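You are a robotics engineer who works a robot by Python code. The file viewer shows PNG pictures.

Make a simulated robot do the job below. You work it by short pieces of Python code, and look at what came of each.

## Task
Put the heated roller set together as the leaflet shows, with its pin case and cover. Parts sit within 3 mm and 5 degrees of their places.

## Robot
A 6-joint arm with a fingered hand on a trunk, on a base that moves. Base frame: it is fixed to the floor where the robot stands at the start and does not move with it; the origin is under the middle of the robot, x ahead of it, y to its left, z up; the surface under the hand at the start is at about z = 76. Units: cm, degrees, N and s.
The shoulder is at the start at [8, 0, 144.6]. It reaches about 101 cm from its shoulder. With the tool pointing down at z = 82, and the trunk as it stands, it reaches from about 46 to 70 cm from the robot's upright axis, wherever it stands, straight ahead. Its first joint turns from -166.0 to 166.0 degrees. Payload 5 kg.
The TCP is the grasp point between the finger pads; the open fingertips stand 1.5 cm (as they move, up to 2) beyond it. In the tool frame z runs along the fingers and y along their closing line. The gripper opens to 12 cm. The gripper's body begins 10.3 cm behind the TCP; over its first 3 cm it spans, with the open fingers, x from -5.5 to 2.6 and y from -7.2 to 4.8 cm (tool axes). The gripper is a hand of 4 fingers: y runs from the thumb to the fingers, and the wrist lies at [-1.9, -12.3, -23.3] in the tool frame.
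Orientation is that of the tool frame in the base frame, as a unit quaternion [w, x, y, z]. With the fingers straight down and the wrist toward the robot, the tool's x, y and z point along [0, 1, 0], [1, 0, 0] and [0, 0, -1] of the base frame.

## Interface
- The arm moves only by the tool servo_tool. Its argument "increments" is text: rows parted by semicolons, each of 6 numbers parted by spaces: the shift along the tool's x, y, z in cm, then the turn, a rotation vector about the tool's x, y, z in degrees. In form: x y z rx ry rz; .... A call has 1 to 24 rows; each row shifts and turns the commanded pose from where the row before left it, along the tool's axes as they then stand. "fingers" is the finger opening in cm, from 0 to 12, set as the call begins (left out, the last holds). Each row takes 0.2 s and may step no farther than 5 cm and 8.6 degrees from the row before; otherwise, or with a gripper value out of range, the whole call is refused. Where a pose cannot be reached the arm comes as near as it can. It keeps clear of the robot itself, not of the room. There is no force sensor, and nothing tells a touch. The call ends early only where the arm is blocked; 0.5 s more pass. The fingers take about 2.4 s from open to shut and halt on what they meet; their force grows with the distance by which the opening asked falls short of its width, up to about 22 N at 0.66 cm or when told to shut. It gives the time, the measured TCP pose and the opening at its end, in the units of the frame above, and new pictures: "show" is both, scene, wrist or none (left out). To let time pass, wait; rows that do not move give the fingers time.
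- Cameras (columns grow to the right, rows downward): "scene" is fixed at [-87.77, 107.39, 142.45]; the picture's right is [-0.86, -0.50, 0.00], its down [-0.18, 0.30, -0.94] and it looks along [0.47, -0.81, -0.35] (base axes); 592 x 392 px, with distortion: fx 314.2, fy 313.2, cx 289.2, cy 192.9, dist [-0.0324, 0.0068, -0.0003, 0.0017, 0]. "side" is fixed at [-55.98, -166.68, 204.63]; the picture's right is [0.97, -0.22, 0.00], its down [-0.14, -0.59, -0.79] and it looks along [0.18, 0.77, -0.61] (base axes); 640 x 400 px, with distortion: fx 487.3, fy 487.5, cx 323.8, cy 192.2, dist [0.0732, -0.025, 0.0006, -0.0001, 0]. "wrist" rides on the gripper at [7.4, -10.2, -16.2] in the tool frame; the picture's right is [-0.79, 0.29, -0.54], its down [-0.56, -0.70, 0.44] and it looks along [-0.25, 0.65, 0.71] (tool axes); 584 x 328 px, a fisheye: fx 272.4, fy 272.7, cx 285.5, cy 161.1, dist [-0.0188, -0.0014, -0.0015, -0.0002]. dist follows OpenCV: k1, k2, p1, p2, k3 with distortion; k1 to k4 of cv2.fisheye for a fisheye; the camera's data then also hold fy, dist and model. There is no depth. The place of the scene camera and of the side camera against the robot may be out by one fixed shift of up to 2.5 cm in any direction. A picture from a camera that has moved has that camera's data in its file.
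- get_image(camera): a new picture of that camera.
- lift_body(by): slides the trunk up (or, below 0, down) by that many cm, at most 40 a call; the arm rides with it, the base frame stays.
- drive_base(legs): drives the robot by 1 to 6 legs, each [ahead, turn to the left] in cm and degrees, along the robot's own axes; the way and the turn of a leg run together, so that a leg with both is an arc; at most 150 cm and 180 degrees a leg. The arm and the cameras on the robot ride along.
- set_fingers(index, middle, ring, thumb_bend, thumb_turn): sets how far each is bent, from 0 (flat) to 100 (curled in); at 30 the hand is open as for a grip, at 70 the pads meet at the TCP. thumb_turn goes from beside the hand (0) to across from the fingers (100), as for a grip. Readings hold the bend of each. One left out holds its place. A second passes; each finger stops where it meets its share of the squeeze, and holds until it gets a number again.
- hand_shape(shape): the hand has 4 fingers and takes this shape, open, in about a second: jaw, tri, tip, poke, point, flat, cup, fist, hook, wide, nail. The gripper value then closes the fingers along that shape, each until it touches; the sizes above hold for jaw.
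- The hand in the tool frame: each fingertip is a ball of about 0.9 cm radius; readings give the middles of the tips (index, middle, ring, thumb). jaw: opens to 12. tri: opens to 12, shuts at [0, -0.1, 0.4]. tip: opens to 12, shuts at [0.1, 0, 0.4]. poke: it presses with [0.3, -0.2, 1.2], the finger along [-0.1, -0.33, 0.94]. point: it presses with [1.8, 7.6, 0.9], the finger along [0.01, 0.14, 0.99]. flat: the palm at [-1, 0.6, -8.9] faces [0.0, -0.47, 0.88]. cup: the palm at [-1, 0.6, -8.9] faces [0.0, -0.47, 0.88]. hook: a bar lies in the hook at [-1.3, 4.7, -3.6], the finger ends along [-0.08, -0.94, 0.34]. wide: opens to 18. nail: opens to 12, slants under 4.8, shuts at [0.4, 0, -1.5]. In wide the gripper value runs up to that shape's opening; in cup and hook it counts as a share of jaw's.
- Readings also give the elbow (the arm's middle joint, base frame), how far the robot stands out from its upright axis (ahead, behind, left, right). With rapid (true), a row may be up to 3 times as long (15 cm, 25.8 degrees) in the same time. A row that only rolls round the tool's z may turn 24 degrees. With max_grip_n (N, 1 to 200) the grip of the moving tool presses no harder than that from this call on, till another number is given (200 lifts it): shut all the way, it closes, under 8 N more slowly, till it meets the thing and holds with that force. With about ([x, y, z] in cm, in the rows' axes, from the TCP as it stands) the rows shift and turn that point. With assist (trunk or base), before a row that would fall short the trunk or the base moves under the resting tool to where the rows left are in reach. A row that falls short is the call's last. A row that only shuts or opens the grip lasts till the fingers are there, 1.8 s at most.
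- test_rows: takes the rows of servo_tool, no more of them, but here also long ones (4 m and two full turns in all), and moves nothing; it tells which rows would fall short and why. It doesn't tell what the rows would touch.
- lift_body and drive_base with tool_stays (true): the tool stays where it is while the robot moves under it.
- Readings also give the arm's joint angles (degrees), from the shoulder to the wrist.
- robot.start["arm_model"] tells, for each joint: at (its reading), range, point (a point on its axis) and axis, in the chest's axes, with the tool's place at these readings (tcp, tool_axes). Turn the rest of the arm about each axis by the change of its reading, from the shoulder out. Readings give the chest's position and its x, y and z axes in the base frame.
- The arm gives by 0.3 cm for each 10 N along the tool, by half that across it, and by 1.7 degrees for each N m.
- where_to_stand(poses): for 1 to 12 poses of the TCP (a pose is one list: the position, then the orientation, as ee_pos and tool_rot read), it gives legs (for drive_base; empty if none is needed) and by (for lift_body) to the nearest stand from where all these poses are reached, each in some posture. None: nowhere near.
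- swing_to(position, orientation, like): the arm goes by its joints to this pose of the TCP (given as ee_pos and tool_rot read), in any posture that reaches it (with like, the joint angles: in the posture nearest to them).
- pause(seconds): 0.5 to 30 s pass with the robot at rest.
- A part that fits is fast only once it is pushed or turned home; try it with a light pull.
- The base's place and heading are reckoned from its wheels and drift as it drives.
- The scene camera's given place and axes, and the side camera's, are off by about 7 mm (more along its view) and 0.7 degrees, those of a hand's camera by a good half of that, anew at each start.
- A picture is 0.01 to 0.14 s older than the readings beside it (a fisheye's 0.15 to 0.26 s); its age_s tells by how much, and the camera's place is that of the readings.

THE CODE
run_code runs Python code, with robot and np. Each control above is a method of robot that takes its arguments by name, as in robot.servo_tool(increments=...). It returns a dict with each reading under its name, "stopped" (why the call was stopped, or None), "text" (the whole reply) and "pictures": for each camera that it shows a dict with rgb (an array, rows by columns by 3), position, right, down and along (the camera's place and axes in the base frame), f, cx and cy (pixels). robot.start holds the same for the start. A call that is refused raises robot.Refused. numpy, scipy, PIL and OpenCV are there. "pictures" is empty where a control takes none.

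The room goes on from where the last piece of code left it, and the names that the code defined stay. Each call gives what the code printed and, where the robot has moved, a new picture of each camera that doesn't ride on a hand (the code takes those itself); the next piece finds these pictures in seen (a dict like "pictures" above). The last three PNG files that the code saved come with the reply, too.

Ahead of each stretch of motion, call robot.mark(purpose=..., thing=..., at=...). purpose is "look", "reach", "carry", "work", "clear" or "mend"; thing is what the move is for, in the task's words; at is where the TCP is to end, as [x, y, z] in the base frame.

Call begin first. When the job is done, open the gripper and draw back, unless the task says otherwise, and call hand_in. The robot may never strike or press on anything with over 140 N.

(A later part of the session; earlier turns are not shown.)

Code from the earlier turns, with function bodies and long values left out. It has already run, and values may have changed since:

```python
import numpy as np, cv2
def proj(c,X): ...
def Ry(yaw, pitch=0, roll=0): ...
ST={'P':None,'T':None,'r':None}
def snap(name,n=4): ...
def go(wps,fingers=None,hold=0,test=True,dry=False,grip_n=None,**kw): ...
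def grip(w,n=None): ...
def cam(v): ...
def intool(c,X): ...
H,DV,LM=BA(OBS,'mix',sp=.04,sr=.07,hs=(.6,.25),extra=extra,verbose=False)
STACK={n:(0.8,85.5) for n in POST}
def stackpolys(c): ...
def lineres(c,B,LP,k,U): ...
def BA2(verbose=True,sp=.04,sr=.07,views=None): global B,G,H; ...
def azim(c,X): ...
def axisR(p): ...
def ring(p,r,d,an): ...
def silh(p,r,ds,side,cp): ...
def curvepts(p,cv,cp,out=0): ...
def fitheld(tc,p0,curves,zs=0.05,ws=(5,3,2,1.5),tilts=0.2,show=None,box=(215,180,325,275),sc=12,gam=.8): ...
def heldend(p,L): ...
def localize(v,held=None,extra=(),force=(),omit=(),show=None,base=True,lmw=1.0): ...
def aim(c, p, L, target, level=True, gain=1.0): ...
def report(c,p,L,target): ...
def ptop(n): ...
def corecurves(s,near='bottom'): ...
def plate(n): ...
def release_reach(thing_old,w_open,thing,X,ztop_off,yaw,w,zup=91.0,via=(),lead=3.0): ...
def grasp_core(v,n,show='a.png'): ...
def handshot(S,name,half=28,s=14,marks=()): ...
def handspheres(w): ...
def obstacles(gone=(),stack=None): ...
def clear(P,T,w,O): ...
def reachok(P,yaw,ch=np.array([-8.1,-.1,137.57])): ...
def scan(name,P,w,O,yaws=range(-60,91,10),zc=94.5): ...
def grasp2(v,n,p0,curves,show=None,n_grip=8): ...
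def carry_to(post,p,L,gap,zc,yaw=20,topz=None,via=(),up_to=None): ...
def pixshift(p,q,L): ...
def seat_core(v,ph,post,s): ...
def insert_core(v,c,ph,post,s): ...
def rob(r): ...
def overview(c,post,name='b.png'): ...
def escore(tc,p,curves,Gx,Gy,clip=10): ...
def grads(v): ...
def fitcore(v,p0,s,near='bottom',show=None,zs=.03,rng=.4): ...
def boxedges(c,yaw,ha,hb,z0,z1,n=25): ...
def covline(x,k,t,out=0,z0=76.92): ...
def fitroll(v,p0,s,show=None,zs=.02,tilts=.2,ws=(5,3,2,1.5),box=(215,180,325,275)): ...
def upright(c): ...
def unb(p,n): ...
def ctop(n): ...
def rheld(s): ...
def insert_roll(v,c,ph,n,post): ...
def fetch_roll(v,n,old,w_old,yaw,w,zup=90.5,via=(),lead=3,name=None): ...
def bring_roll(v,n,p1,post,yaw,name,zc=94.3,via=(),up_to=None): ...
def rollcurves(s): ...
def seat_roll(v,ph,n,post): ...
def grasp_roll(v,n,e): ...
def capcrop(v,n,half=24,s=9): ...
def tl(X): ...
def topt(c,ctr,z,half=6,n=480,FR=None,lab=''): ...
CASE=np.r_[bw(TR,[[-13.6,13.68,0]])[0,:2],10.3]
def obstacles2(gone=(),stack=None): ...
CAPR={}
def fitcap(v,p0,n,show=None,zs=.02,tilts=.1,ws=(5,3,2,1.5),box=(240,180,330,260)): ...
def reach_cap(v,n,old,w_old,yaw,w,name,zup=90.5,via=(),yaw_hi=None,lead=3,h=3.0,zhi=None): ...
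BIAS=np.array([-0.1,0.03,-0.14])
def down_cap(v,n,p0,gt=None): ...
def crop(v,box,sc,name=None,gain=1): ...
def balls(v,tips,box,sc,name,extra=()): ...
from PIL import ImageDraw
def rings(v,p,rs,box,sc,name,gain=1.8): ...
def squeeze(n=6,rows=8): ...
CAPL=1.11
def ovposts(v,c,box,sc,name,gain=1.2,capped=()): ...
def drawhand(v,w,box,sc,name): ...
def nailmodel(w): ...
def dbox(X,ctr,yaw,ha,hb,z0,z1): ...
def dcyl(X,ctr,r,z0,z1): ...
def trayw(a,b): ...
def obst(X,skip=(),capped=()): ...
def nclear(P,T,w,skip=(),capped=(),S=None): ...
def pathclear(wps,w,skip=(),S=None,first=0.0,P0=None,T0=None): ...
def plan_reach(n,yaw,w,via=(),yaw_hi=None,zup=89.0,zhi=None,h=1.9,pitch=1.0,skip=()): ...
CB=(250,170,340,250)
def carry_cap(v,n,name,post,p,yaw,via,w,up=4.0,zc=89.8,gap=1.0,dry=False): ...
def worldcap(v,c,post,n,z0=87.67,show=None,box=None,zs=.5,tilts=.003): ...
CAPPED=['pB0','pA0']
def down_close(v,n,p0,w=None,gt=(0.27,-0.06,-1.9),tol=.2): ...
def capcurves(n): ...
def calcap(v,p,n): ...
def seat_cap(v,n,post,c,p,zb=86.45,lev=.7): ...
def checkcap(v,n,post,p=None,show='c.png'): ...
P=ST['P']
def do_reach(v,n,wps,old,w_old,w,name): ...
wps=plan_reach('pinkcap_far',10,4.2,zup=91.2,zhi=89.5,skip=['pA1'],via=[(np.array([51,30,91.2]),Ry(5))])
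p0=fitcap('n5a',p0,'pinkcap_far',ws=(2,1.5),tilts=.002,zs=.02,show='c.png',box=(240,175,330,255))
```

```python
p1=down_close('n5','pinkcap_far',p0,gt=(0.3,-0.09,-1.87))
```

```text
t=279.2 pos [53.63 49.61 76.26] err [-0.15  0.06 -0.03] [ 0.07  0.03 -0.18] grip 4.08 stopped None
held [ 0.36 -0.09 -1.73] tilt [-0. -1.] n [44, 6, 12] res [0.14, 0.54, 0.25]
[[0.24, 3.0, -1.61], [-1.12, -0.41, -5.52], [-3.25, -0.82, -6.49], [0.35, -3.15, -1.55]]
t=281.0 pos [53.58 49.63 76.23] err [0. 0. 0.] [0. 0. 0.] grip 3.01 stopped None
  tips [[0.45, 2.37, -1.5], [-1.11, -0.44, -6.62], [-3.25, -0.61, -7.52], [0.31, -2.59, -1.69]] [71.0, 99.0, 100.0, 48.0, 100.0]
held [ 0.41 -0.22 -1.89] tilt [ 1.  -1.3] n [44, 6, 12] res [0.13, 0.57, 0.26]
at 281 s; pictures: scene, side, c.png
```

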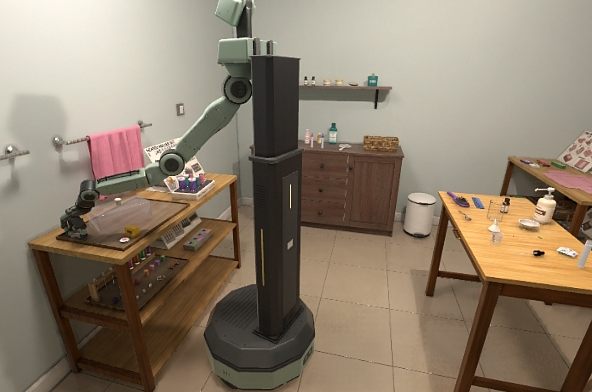

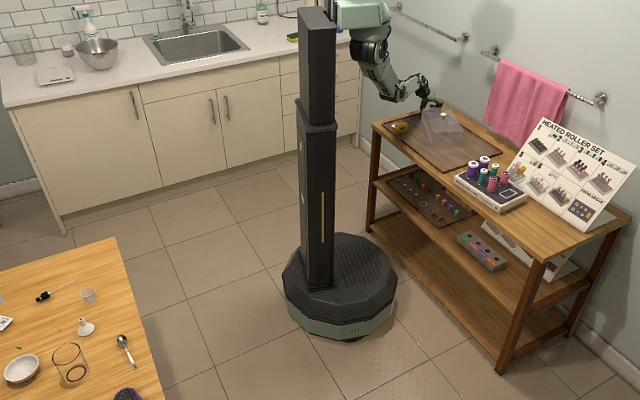

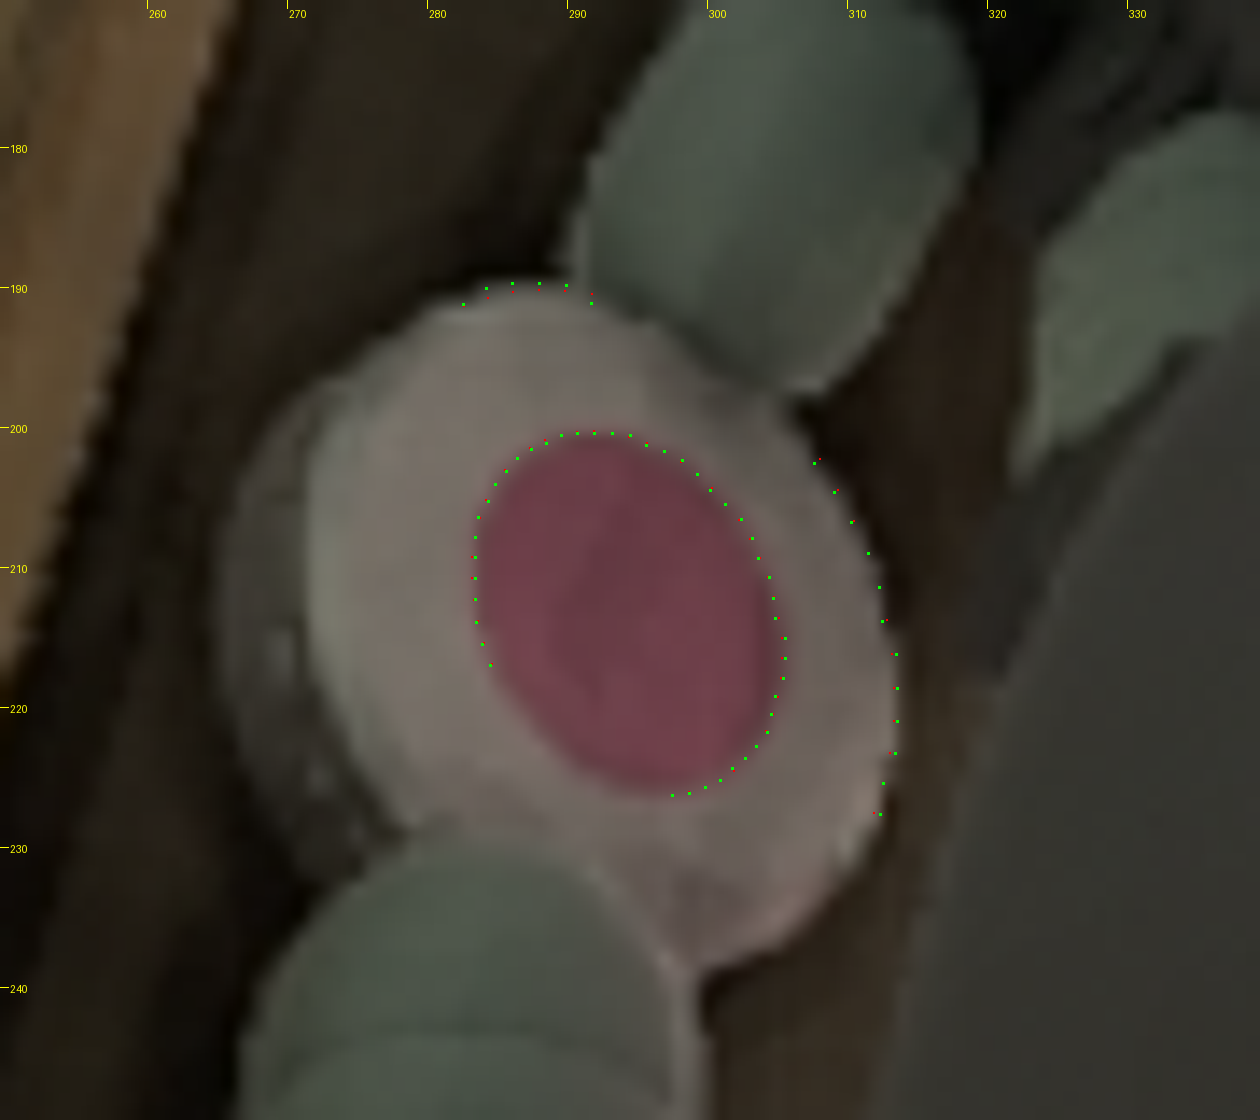

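```python
P=ST['P']; p1[2]=-1.83; p1[:2]=[.385,-.18]
via=[(np.r_[P[:2]+[0,-.5],90.5],Ry(8)),(np.array([54,29,91.4]),Ry(3))]
c,pa=carry_cap('m5a','pinkcap_far','pink cap','pB2',p1,-12,via,3.0,zc=90.4)
q=pa.copy(); q[2]=-1.82
pa=fitcap('m5a',q,'pinkcap_far',ws=(3,2,1.5),tilts=.04,zs=.06); report(c,pa,CAPL,ctop('pB2'))
```

```text
clear [(1.12, 'rim_l'), (3.53, 'cover'), (3.81, 'knob'), (3.44, 'pB1'), (0.99, 'pB2')]
25 rows ok
t=285.9 pos [ 55.75 -21.43  87.25] err [-0.25 -0.03 -0.22] [ 0.21 -0.01 -0.09] grip 2.94 stopped None
t=286.2 pos [ 55.77 -21.41  87.26] err [-0.23 -0.01 -0.21] [ 0.14  0.08 -0.09] grip 2.94 stopped None
held [ 0.44 -0.15 -1.77] tilt [-0.2 -2.1] n [44, 6, 10] res [0.12, 0.45, 0.49]
[[0.33, 2.34, -1.52], [-1.07, -0.3, -6.83], [-3.25, -0.61, -7.52], [0.4, -2.56, -1.6]]
loc m5a [-0.02  0.11  0.01 -0.07 -0.03  0.  ] lm 0 rms 0.0 {'pl': (20, -0.1), 'pf': (12, -0.07), 'wl': (23, 0.15), 'wr': (4, -0.01), 'wf': (21, 0.11)} true-cmd [-0.31 -0.07 -0.2 ]
end [ 55.58 -21.01  87.93] off [-0.19 -0.07  0.78] lean [-1.8  0.2]
held [ 0.46 -0.18 -1.81] tilt [-0.1 -2.3] n [44, 6, 10] res [0.13, 0.43, 0.49]
end [ 55.56 -20.98  87.97] off [-0.21 -0.05  0.82] lean [-1.9  0.3]
at 286 s; pictures: scene, side, c.png, a.png
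```

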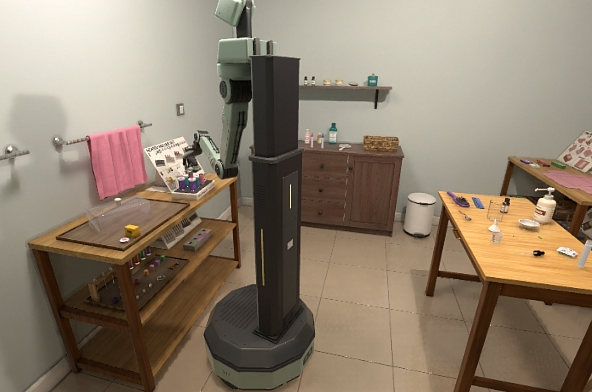

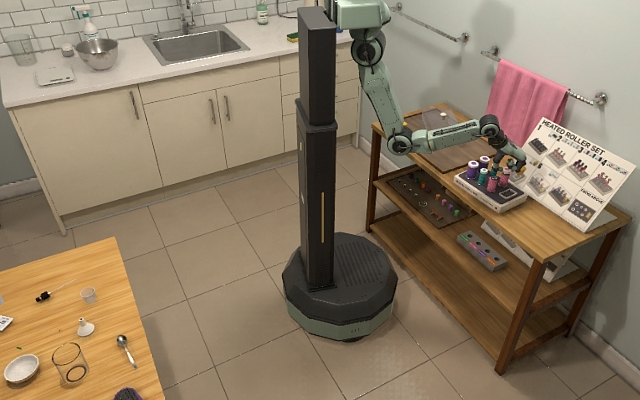

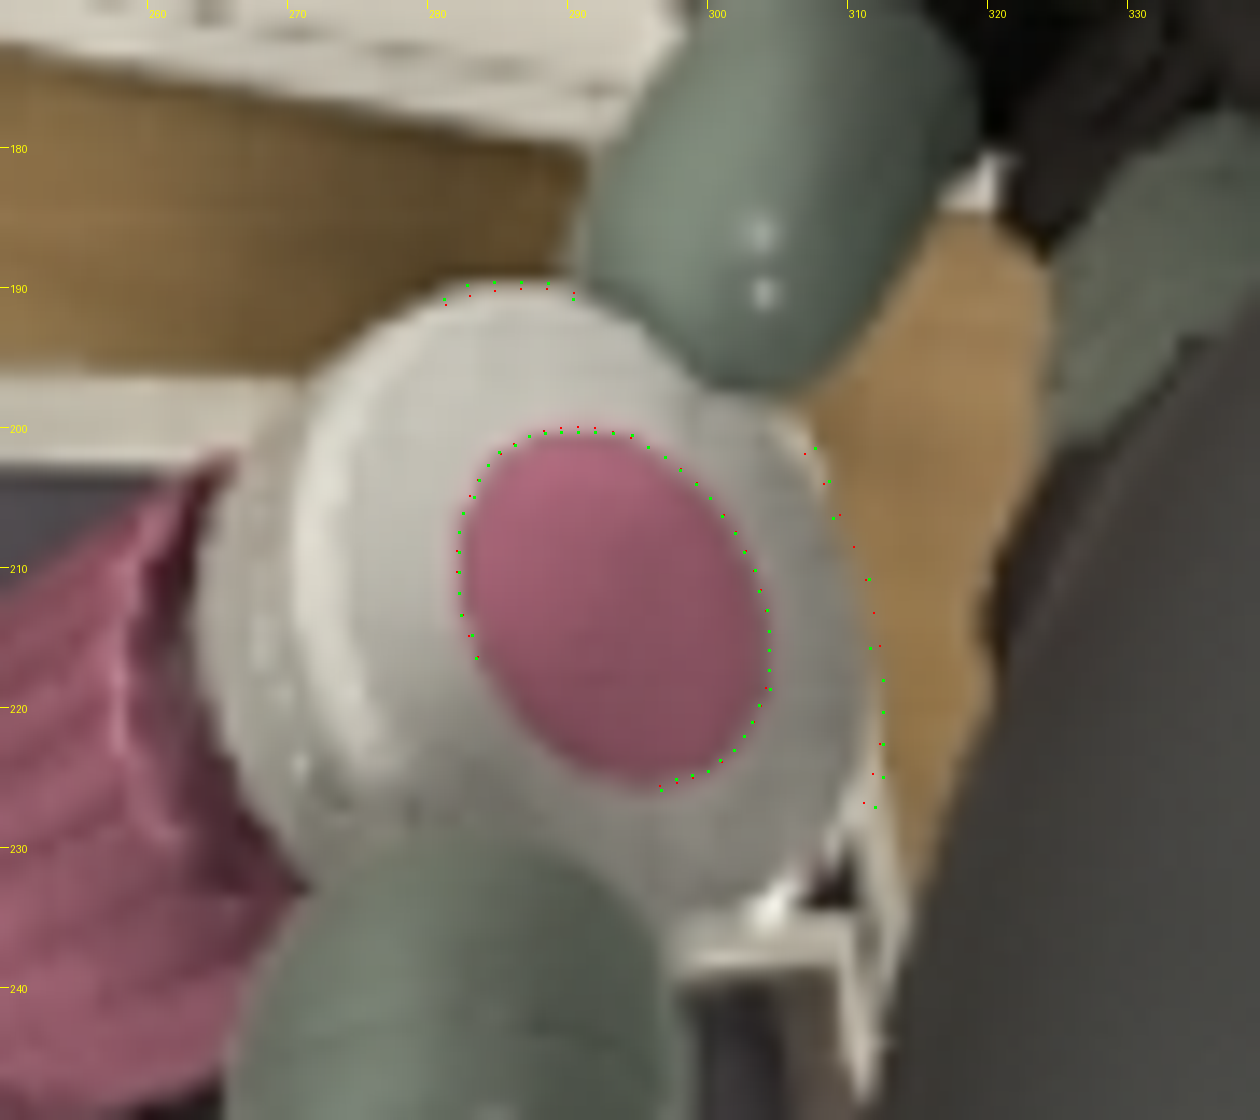

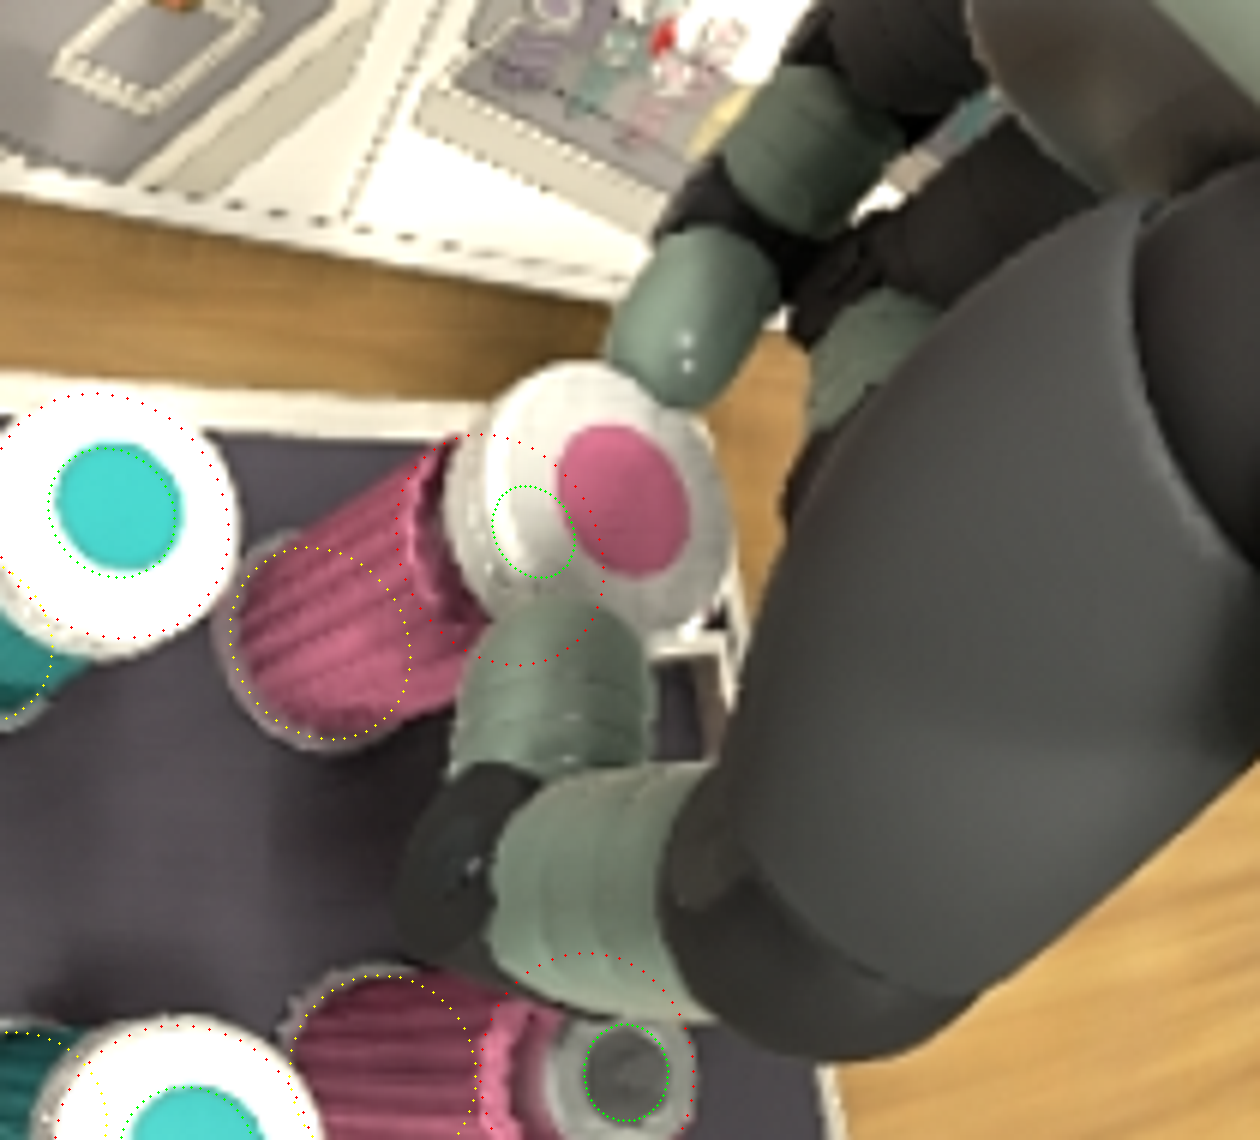

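```python
c,pb=seat_cap('m5b','pinkcap_far','pB2',c,pa,lev=.6)
```

```text
t=287.5 pos [ 55.89 -21.28  86.  ] err [-0.32  0.08  0.04] [-0.04 -0.12 -0.02] grip 2.97 stopped None
held [ 0.42 -0.12 -1.82] tilt [ 1.3 -2.2] n [44, 6, 10] res [0.13, 0.12, 0.17]
[[0.45, 2.4, -1.52], [-1.07, -0.3, -6.83], [-3.25, -0.61, -7.52], [0.4, -2.54, -1.69]]
loc m5b [-0.02  0.04 -0.04  0.   -0.04  0.02] lm 0 rms 0.0 {'pl': (19, -0.16), 'pf': (10, -0.22), 'wl': (22, 0.06), 'wr': (5, -0.01), 'wf': (18, 0.07)} true-cmd [-0.35 -0.01  0.  ]
end [ 55.77 -20.89  86.67] off [-0.01  0.04 -0.48] lean [-0.2  1.3]
dot [ 55.77 -20.91  87.78] on axis [ 55.78 -20.93  87.76] [ 55.77 -20.93  87.15]
at 288 s; pictures: scene, side, c.png
```

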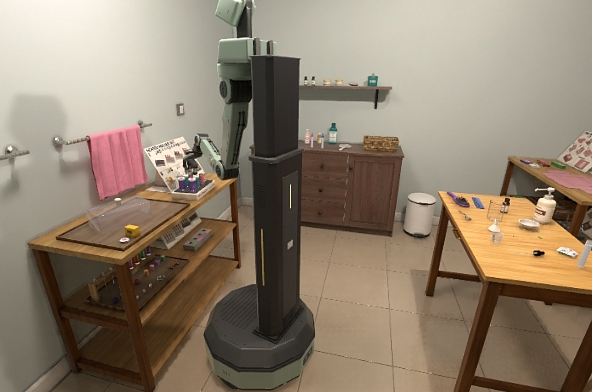

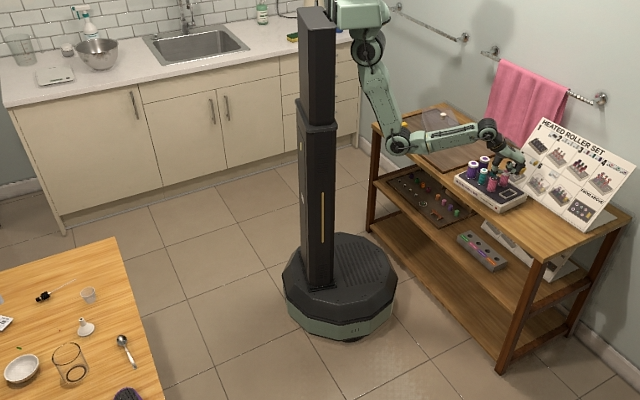

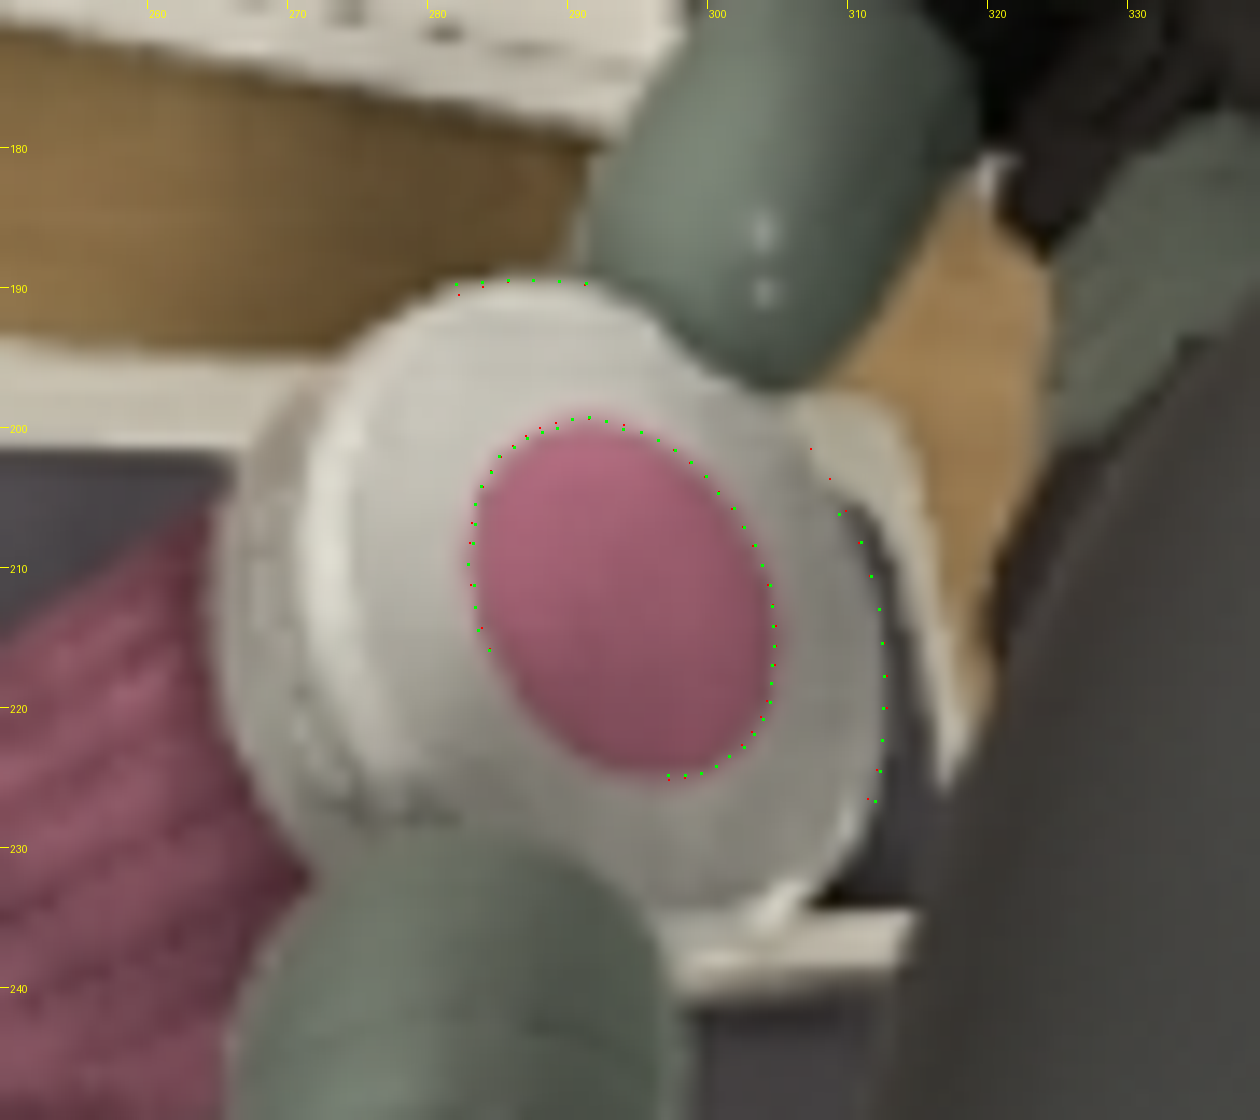

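```python
PIN=np.array([0.32,-0.09,-1.56])
n='pinkcap_near'
def detail(P,T,w,skip=()):
    S=nailmodel(w)[0]; X=P+S[:,:3]@T.T
    o={k:(d-S[:,3]) for k,d in obst(X,skip,CAPPED).items()}
    return {k:(round(float(v.min()),2),int(v.argmin())//18) for k,v in o.items() if v.min()<1.5}
for roll in (-30,-20,-10,0,10,20,30):
    for yaw in (-35,-25,-15,35,40,45,50):
        T=Ry(yaw,1,roll); P=np.r_[LM[n][:2],77.78]-T@(PIN-[0,.12,0])
        d=detail(P,T,3.7,skip=[n])
        if min([v[0] for v in d.values()]+[9])>-.25: print(roll,yaw,d)
print(Ry(0,0,20).round(2))
```

```text
-30 -25 {'case': (0.07, 3), 'rim_n2': (-0.04, 0), 'rim_l': (0.84, 0)}
-30 -15 {'case': (0.21, 3), 'rim_n2': (-0.16, 0), 'rim_l': (1.44, 0)}
-30 45 {'case': (0.79, 0), 'rim_n2': (-0.22, 0)}
-30 50 {'case': (0.44, 0), 'rim_n2': (-0.17, 0), 'rim_l': (1.34, 1)}
-20 35 {'case': (0.73, 3), 'rim_n2': (-0.24, 0)}
-20 40 {'case': (0.89, 3), 'rim_n2': (-0.22, 0)}
-20 45 {'case': (0.7, 0), 'rim_n2': (-0.17, 0)}
-20 50 {'case': (0.34, 0), 'rim_n2': (-0.13, 0)}
-10 35 {'case': (0.13, 3), 'rim_n2': (-0.23, 0)}
-10 40 {'case': (0.29, 3), 'rim_n2': (-0.2, 0)}
-10 45 {'case': (0.46, 3), 'rim_n2': (-0.15, 0)}
-10 50 {'case': (0.23, 0), 'rim_n2': (-0.11, 0)}
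0 45 {'case': (-0.18, 3), 'rim_n2': (-0.13, 0)}
0 50 {'case': (-0.2, 0), 'rim_n2': (-0.1, 0)}
[[ 0.    1.    0.  ]
 [ 0.94  0.    0.34]
 [ 0.34  0.   -0.94]]
at 288 s; pictures: none, as the robot has not moved
```

```python
CAPPED.append('pB2'); STACK['pB2']=(1.78,87.7)
Tg=Ry(46,1,-12); Pg=np.r_[LM[n][:2],77.78]-Tg@PIN; print(Pg)
P=ST['P']
wps=[(np.r_[P[:2],91.0],ST['T']),(np.array([42,12,91.0]),Ry(15,1,-4)),(np.r_[Pg[:2]-BIAS[:2],87.5],Tg),(Pg+[0,0,5.0]-BIAS,Tg)]
pathclear(wps,4.2,skip=[n,'pB2']); go(wps,fingers=4.2,hold=3,blend=3,dry=True)
go(wps+[(Pg-[0,0,.2],Tg)],fingers=4.2,blend=3,dry=True)
```

```text
[31.39353853 41.01110376 76.32239028]
clear [(1.4, 'pA1'), (3.98, 'pB0'), (5.01, 'cover'), (1.43, 'case')]
24 rows ok
23 rows ok
at 288 s; pictures: scene, side
```

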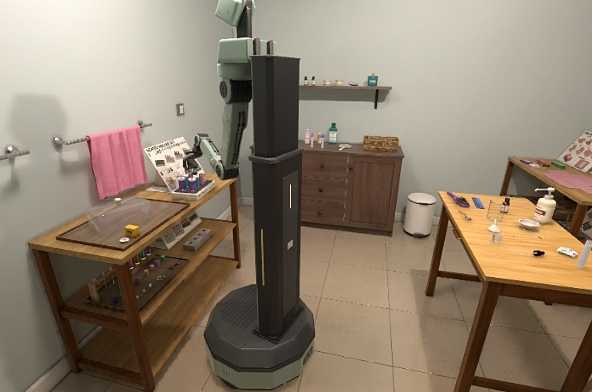

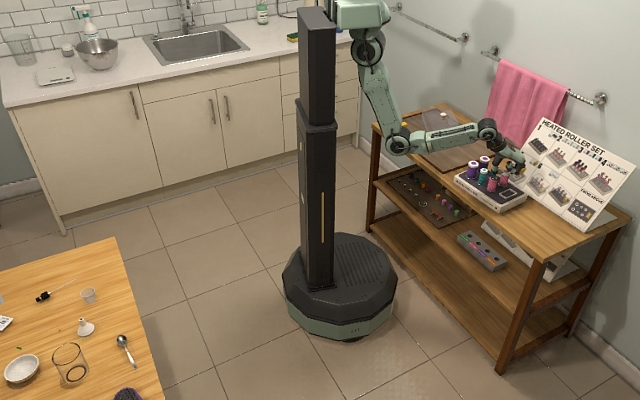

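```python
c,p0=do_reach('n6',n,wps,'pink cap',4.2,4.2,'pink cap')
crop('n6a',(0,0,584,328),2,'a.png',gain=1.2)
def ovlines(v,c,segs,box,sc,name,gain=1.3):
    im=crop(v,box,sc,gain=gain); d=ImageDraw.Draw(im)
    for a,b,col in segs:
        X=np.array(a)+np.linspace(0,1,max(4,int(np.linalg.norm(np.array(b)-a)*4)))[:,None]*(np.array(b)-a)
        for u in proj(c,X):
            x,y=(u[0]+.5-box[0])*sc,(u[1]+.5-box[1])*sc; d.ellipse([x-1.2,y-1.2,x+1.2,y+1.2],fill=col)
    im.save(name)
def boxsegs(ctr,yaw,ha,hb,z0,z1,col=(255,0,0)):
    a=np.radians(yaw); u=np.array([np.cos(a),np.sin(a)]); v=np.array([-u[1],u[0]]); C_=[np.array(ctr[:2])+i*ha*u+j*hb*v for i,j in [(1,1),(1,-1),(-1,-1),(-1,1)]]
    s=[]
    for k in range(4):
        s+=[(np.r_[C_[k],z1],np.r_[C_[(k+1)%4],z1],col),(np.r_[C_[k],z0],np.r_[C_[(k+1)%4],z0],(0,255,0)),(np.r_[C_[k],z0],np.r_[C_[k],z1],(0,128,255))]
    return s
segs=boxsegs(CASE,CASE[2],2.85,1.475,76.9,81.35)+[(np.r_[trayw(-17.45,5),77.5],np.r_[trayw(-17.45,24.1),77.5],(255,0,255)),(np.r_[trayw(-17.45,24.1),77.5],np.r_[trayw(0,24.1),77.5],(255,0,255))]
ovlines('n6a',c,segs,(170,150,380,328),6,'b.png')
```

```text
t=289.0 pos [ 55.94 -21.3   85.8 ] err [-0.27  0.06 -0.16] [-0.02  0.04 -0.02] grip 4.25 stopped None
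  tips [[0.4, 3.06, -1.46], [-1.09, -0.47, -5.62], [-3.29, -0.85, -6.62], [0.23, -3.26, -1.66]] [66.0, 93.0, 95.0, 47.0, 100.0]
t=293.9 pos [31.42 40.97 81.39] err [-0.07 -0.01 -0.07] [-0.05  0.41 -0.19] grip 4.21 stopped None
loc n6a [ 0.01 -0.09  0.01  0.08  0.01  0.06] lm 1 rms 0.02 {} true-cmd [0.   0.06 0.02]
held [ 1.38 -0.26  3.25] tilt [11.9 -0.8] n [44, 6, 12] res [0.09, 0.6, 0.2]
map [ 1.38 -0.25  3.25] tcp [31.49 41.04 81.48] [[0.4, 3.06, -1.46], [-1.09, -0.47, -5.62], [-3.29, -0.85, -6.62], [0.32, -3.16, -1.73]]
at 294 s; pictures: scene, side, c.png, a.png, b.png
```

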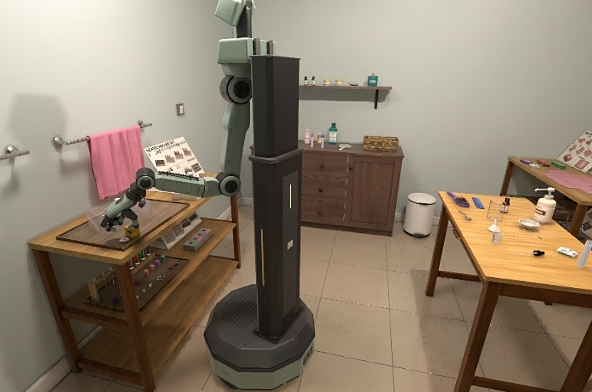

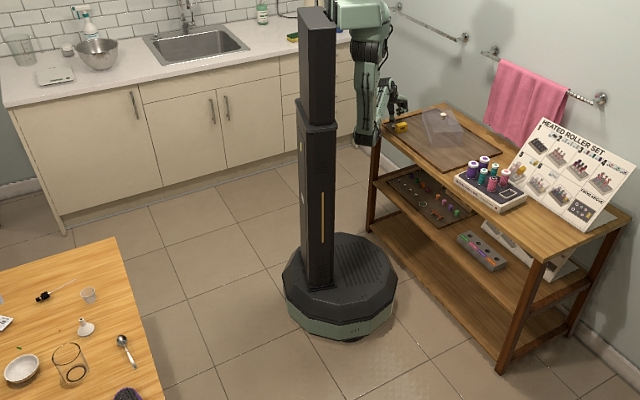

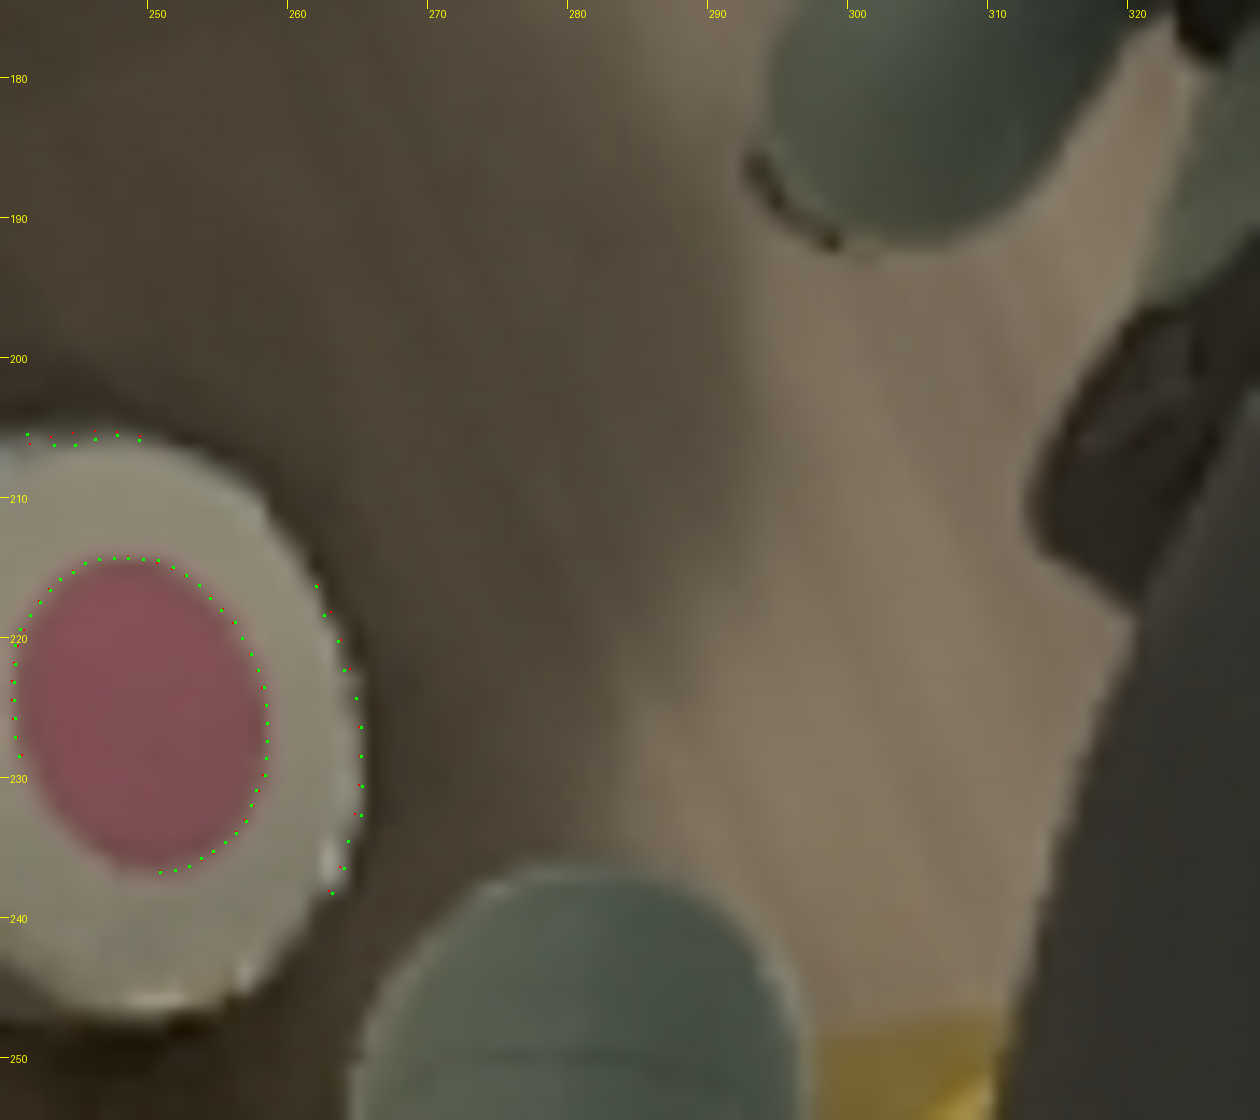

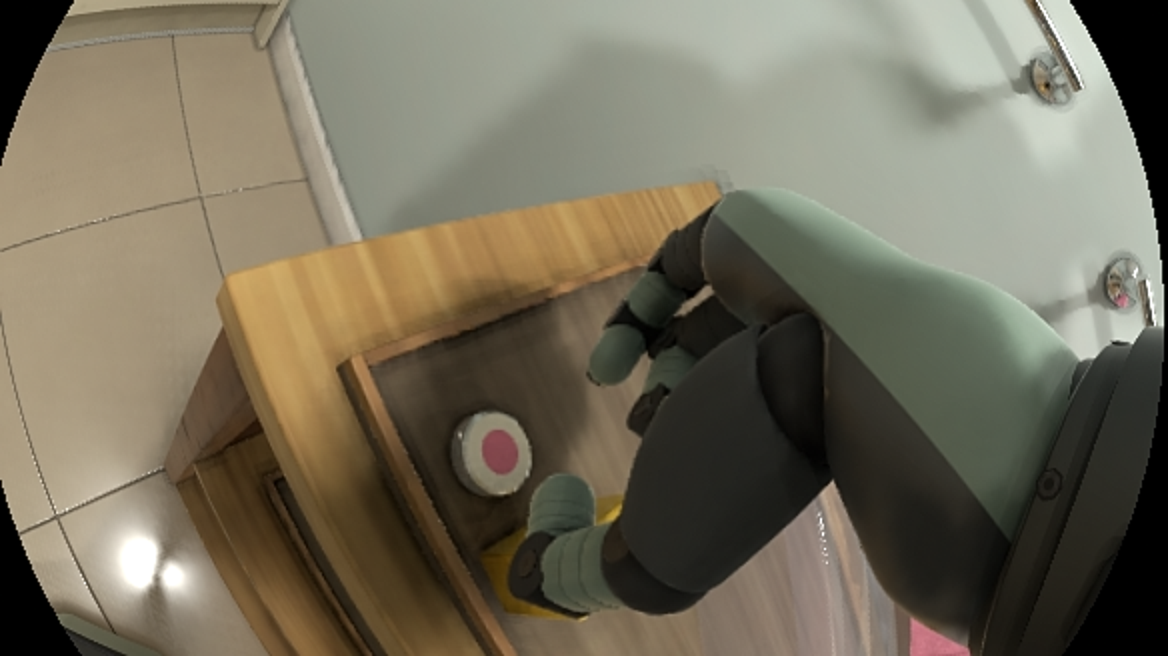

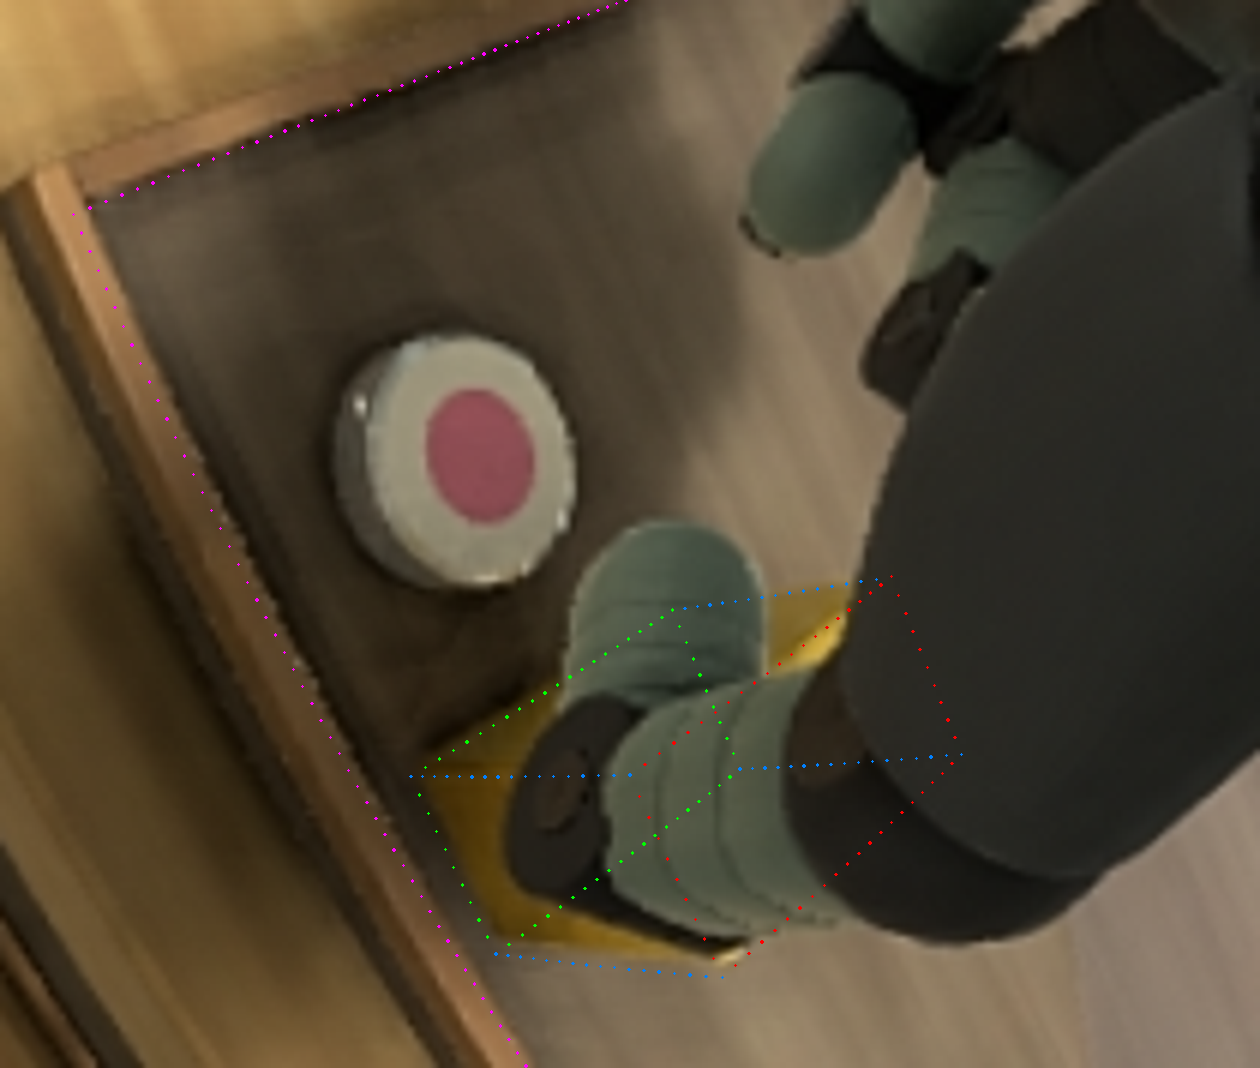

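```python
T=ST['T']
gt=PIN+[0,-.04,0]+T.T@np.array([0,0,.33]); d=T@(p0[:3]-gt); print(gt,d)
P=ST['P']
go([(P+[d[0],d[1],-1.0],T),(P+d,T)],fingers=3.8,vmax=1.0,slow_end=(.3,.4),hold=1,blend=.3)
snap('n6b',6); p=fitcap('n6b',np.r_[gt+[0,0,.1],p0[3:]],n,ws=(4,3,2,1.5),tilts=.003,zs=.1,show='c.png',box=CB); print(ST['r']['fingertips'])
c=localize('n6b',force=[n],base=False,held=[]); print(intool(c,LM[n]).round(2))
ovlines('n6b',c,segs,(190,130,400,328),6,'b.png',gain=1.6)
```

```text
[ 0.25138914 -0.12436656 -1.88273955] [-0.05781895 -0.00525428 -5.2596535 ]
t=295.6 pos [31.31 41.06 76.55] err [-0.13  0.08  0.35] [-0.03  0.78 -0.17] grip 3.8 stopped None
held [ 0.37 -0.27 -1.67] tilt [12.  -0.8] n [44, 6, 12] res [0.12, 0.07, 0.29]
[[0.28, 2.85, -1.47], [-1.06, -0.46, -5.5], [-3.29, -0.89, -6.43], [0.24, -2.89, -1.71]]
loc n6b [-0.01 -0.07 -0.02  0.06 -0.03  0.07] lm 1 rms 0.02 {} true-cmd [-0.07  0.11  0.42]
[ 0.27 -0.14 -1.48]
at 296 s; pictures: scene, side, c.png, b.png
```

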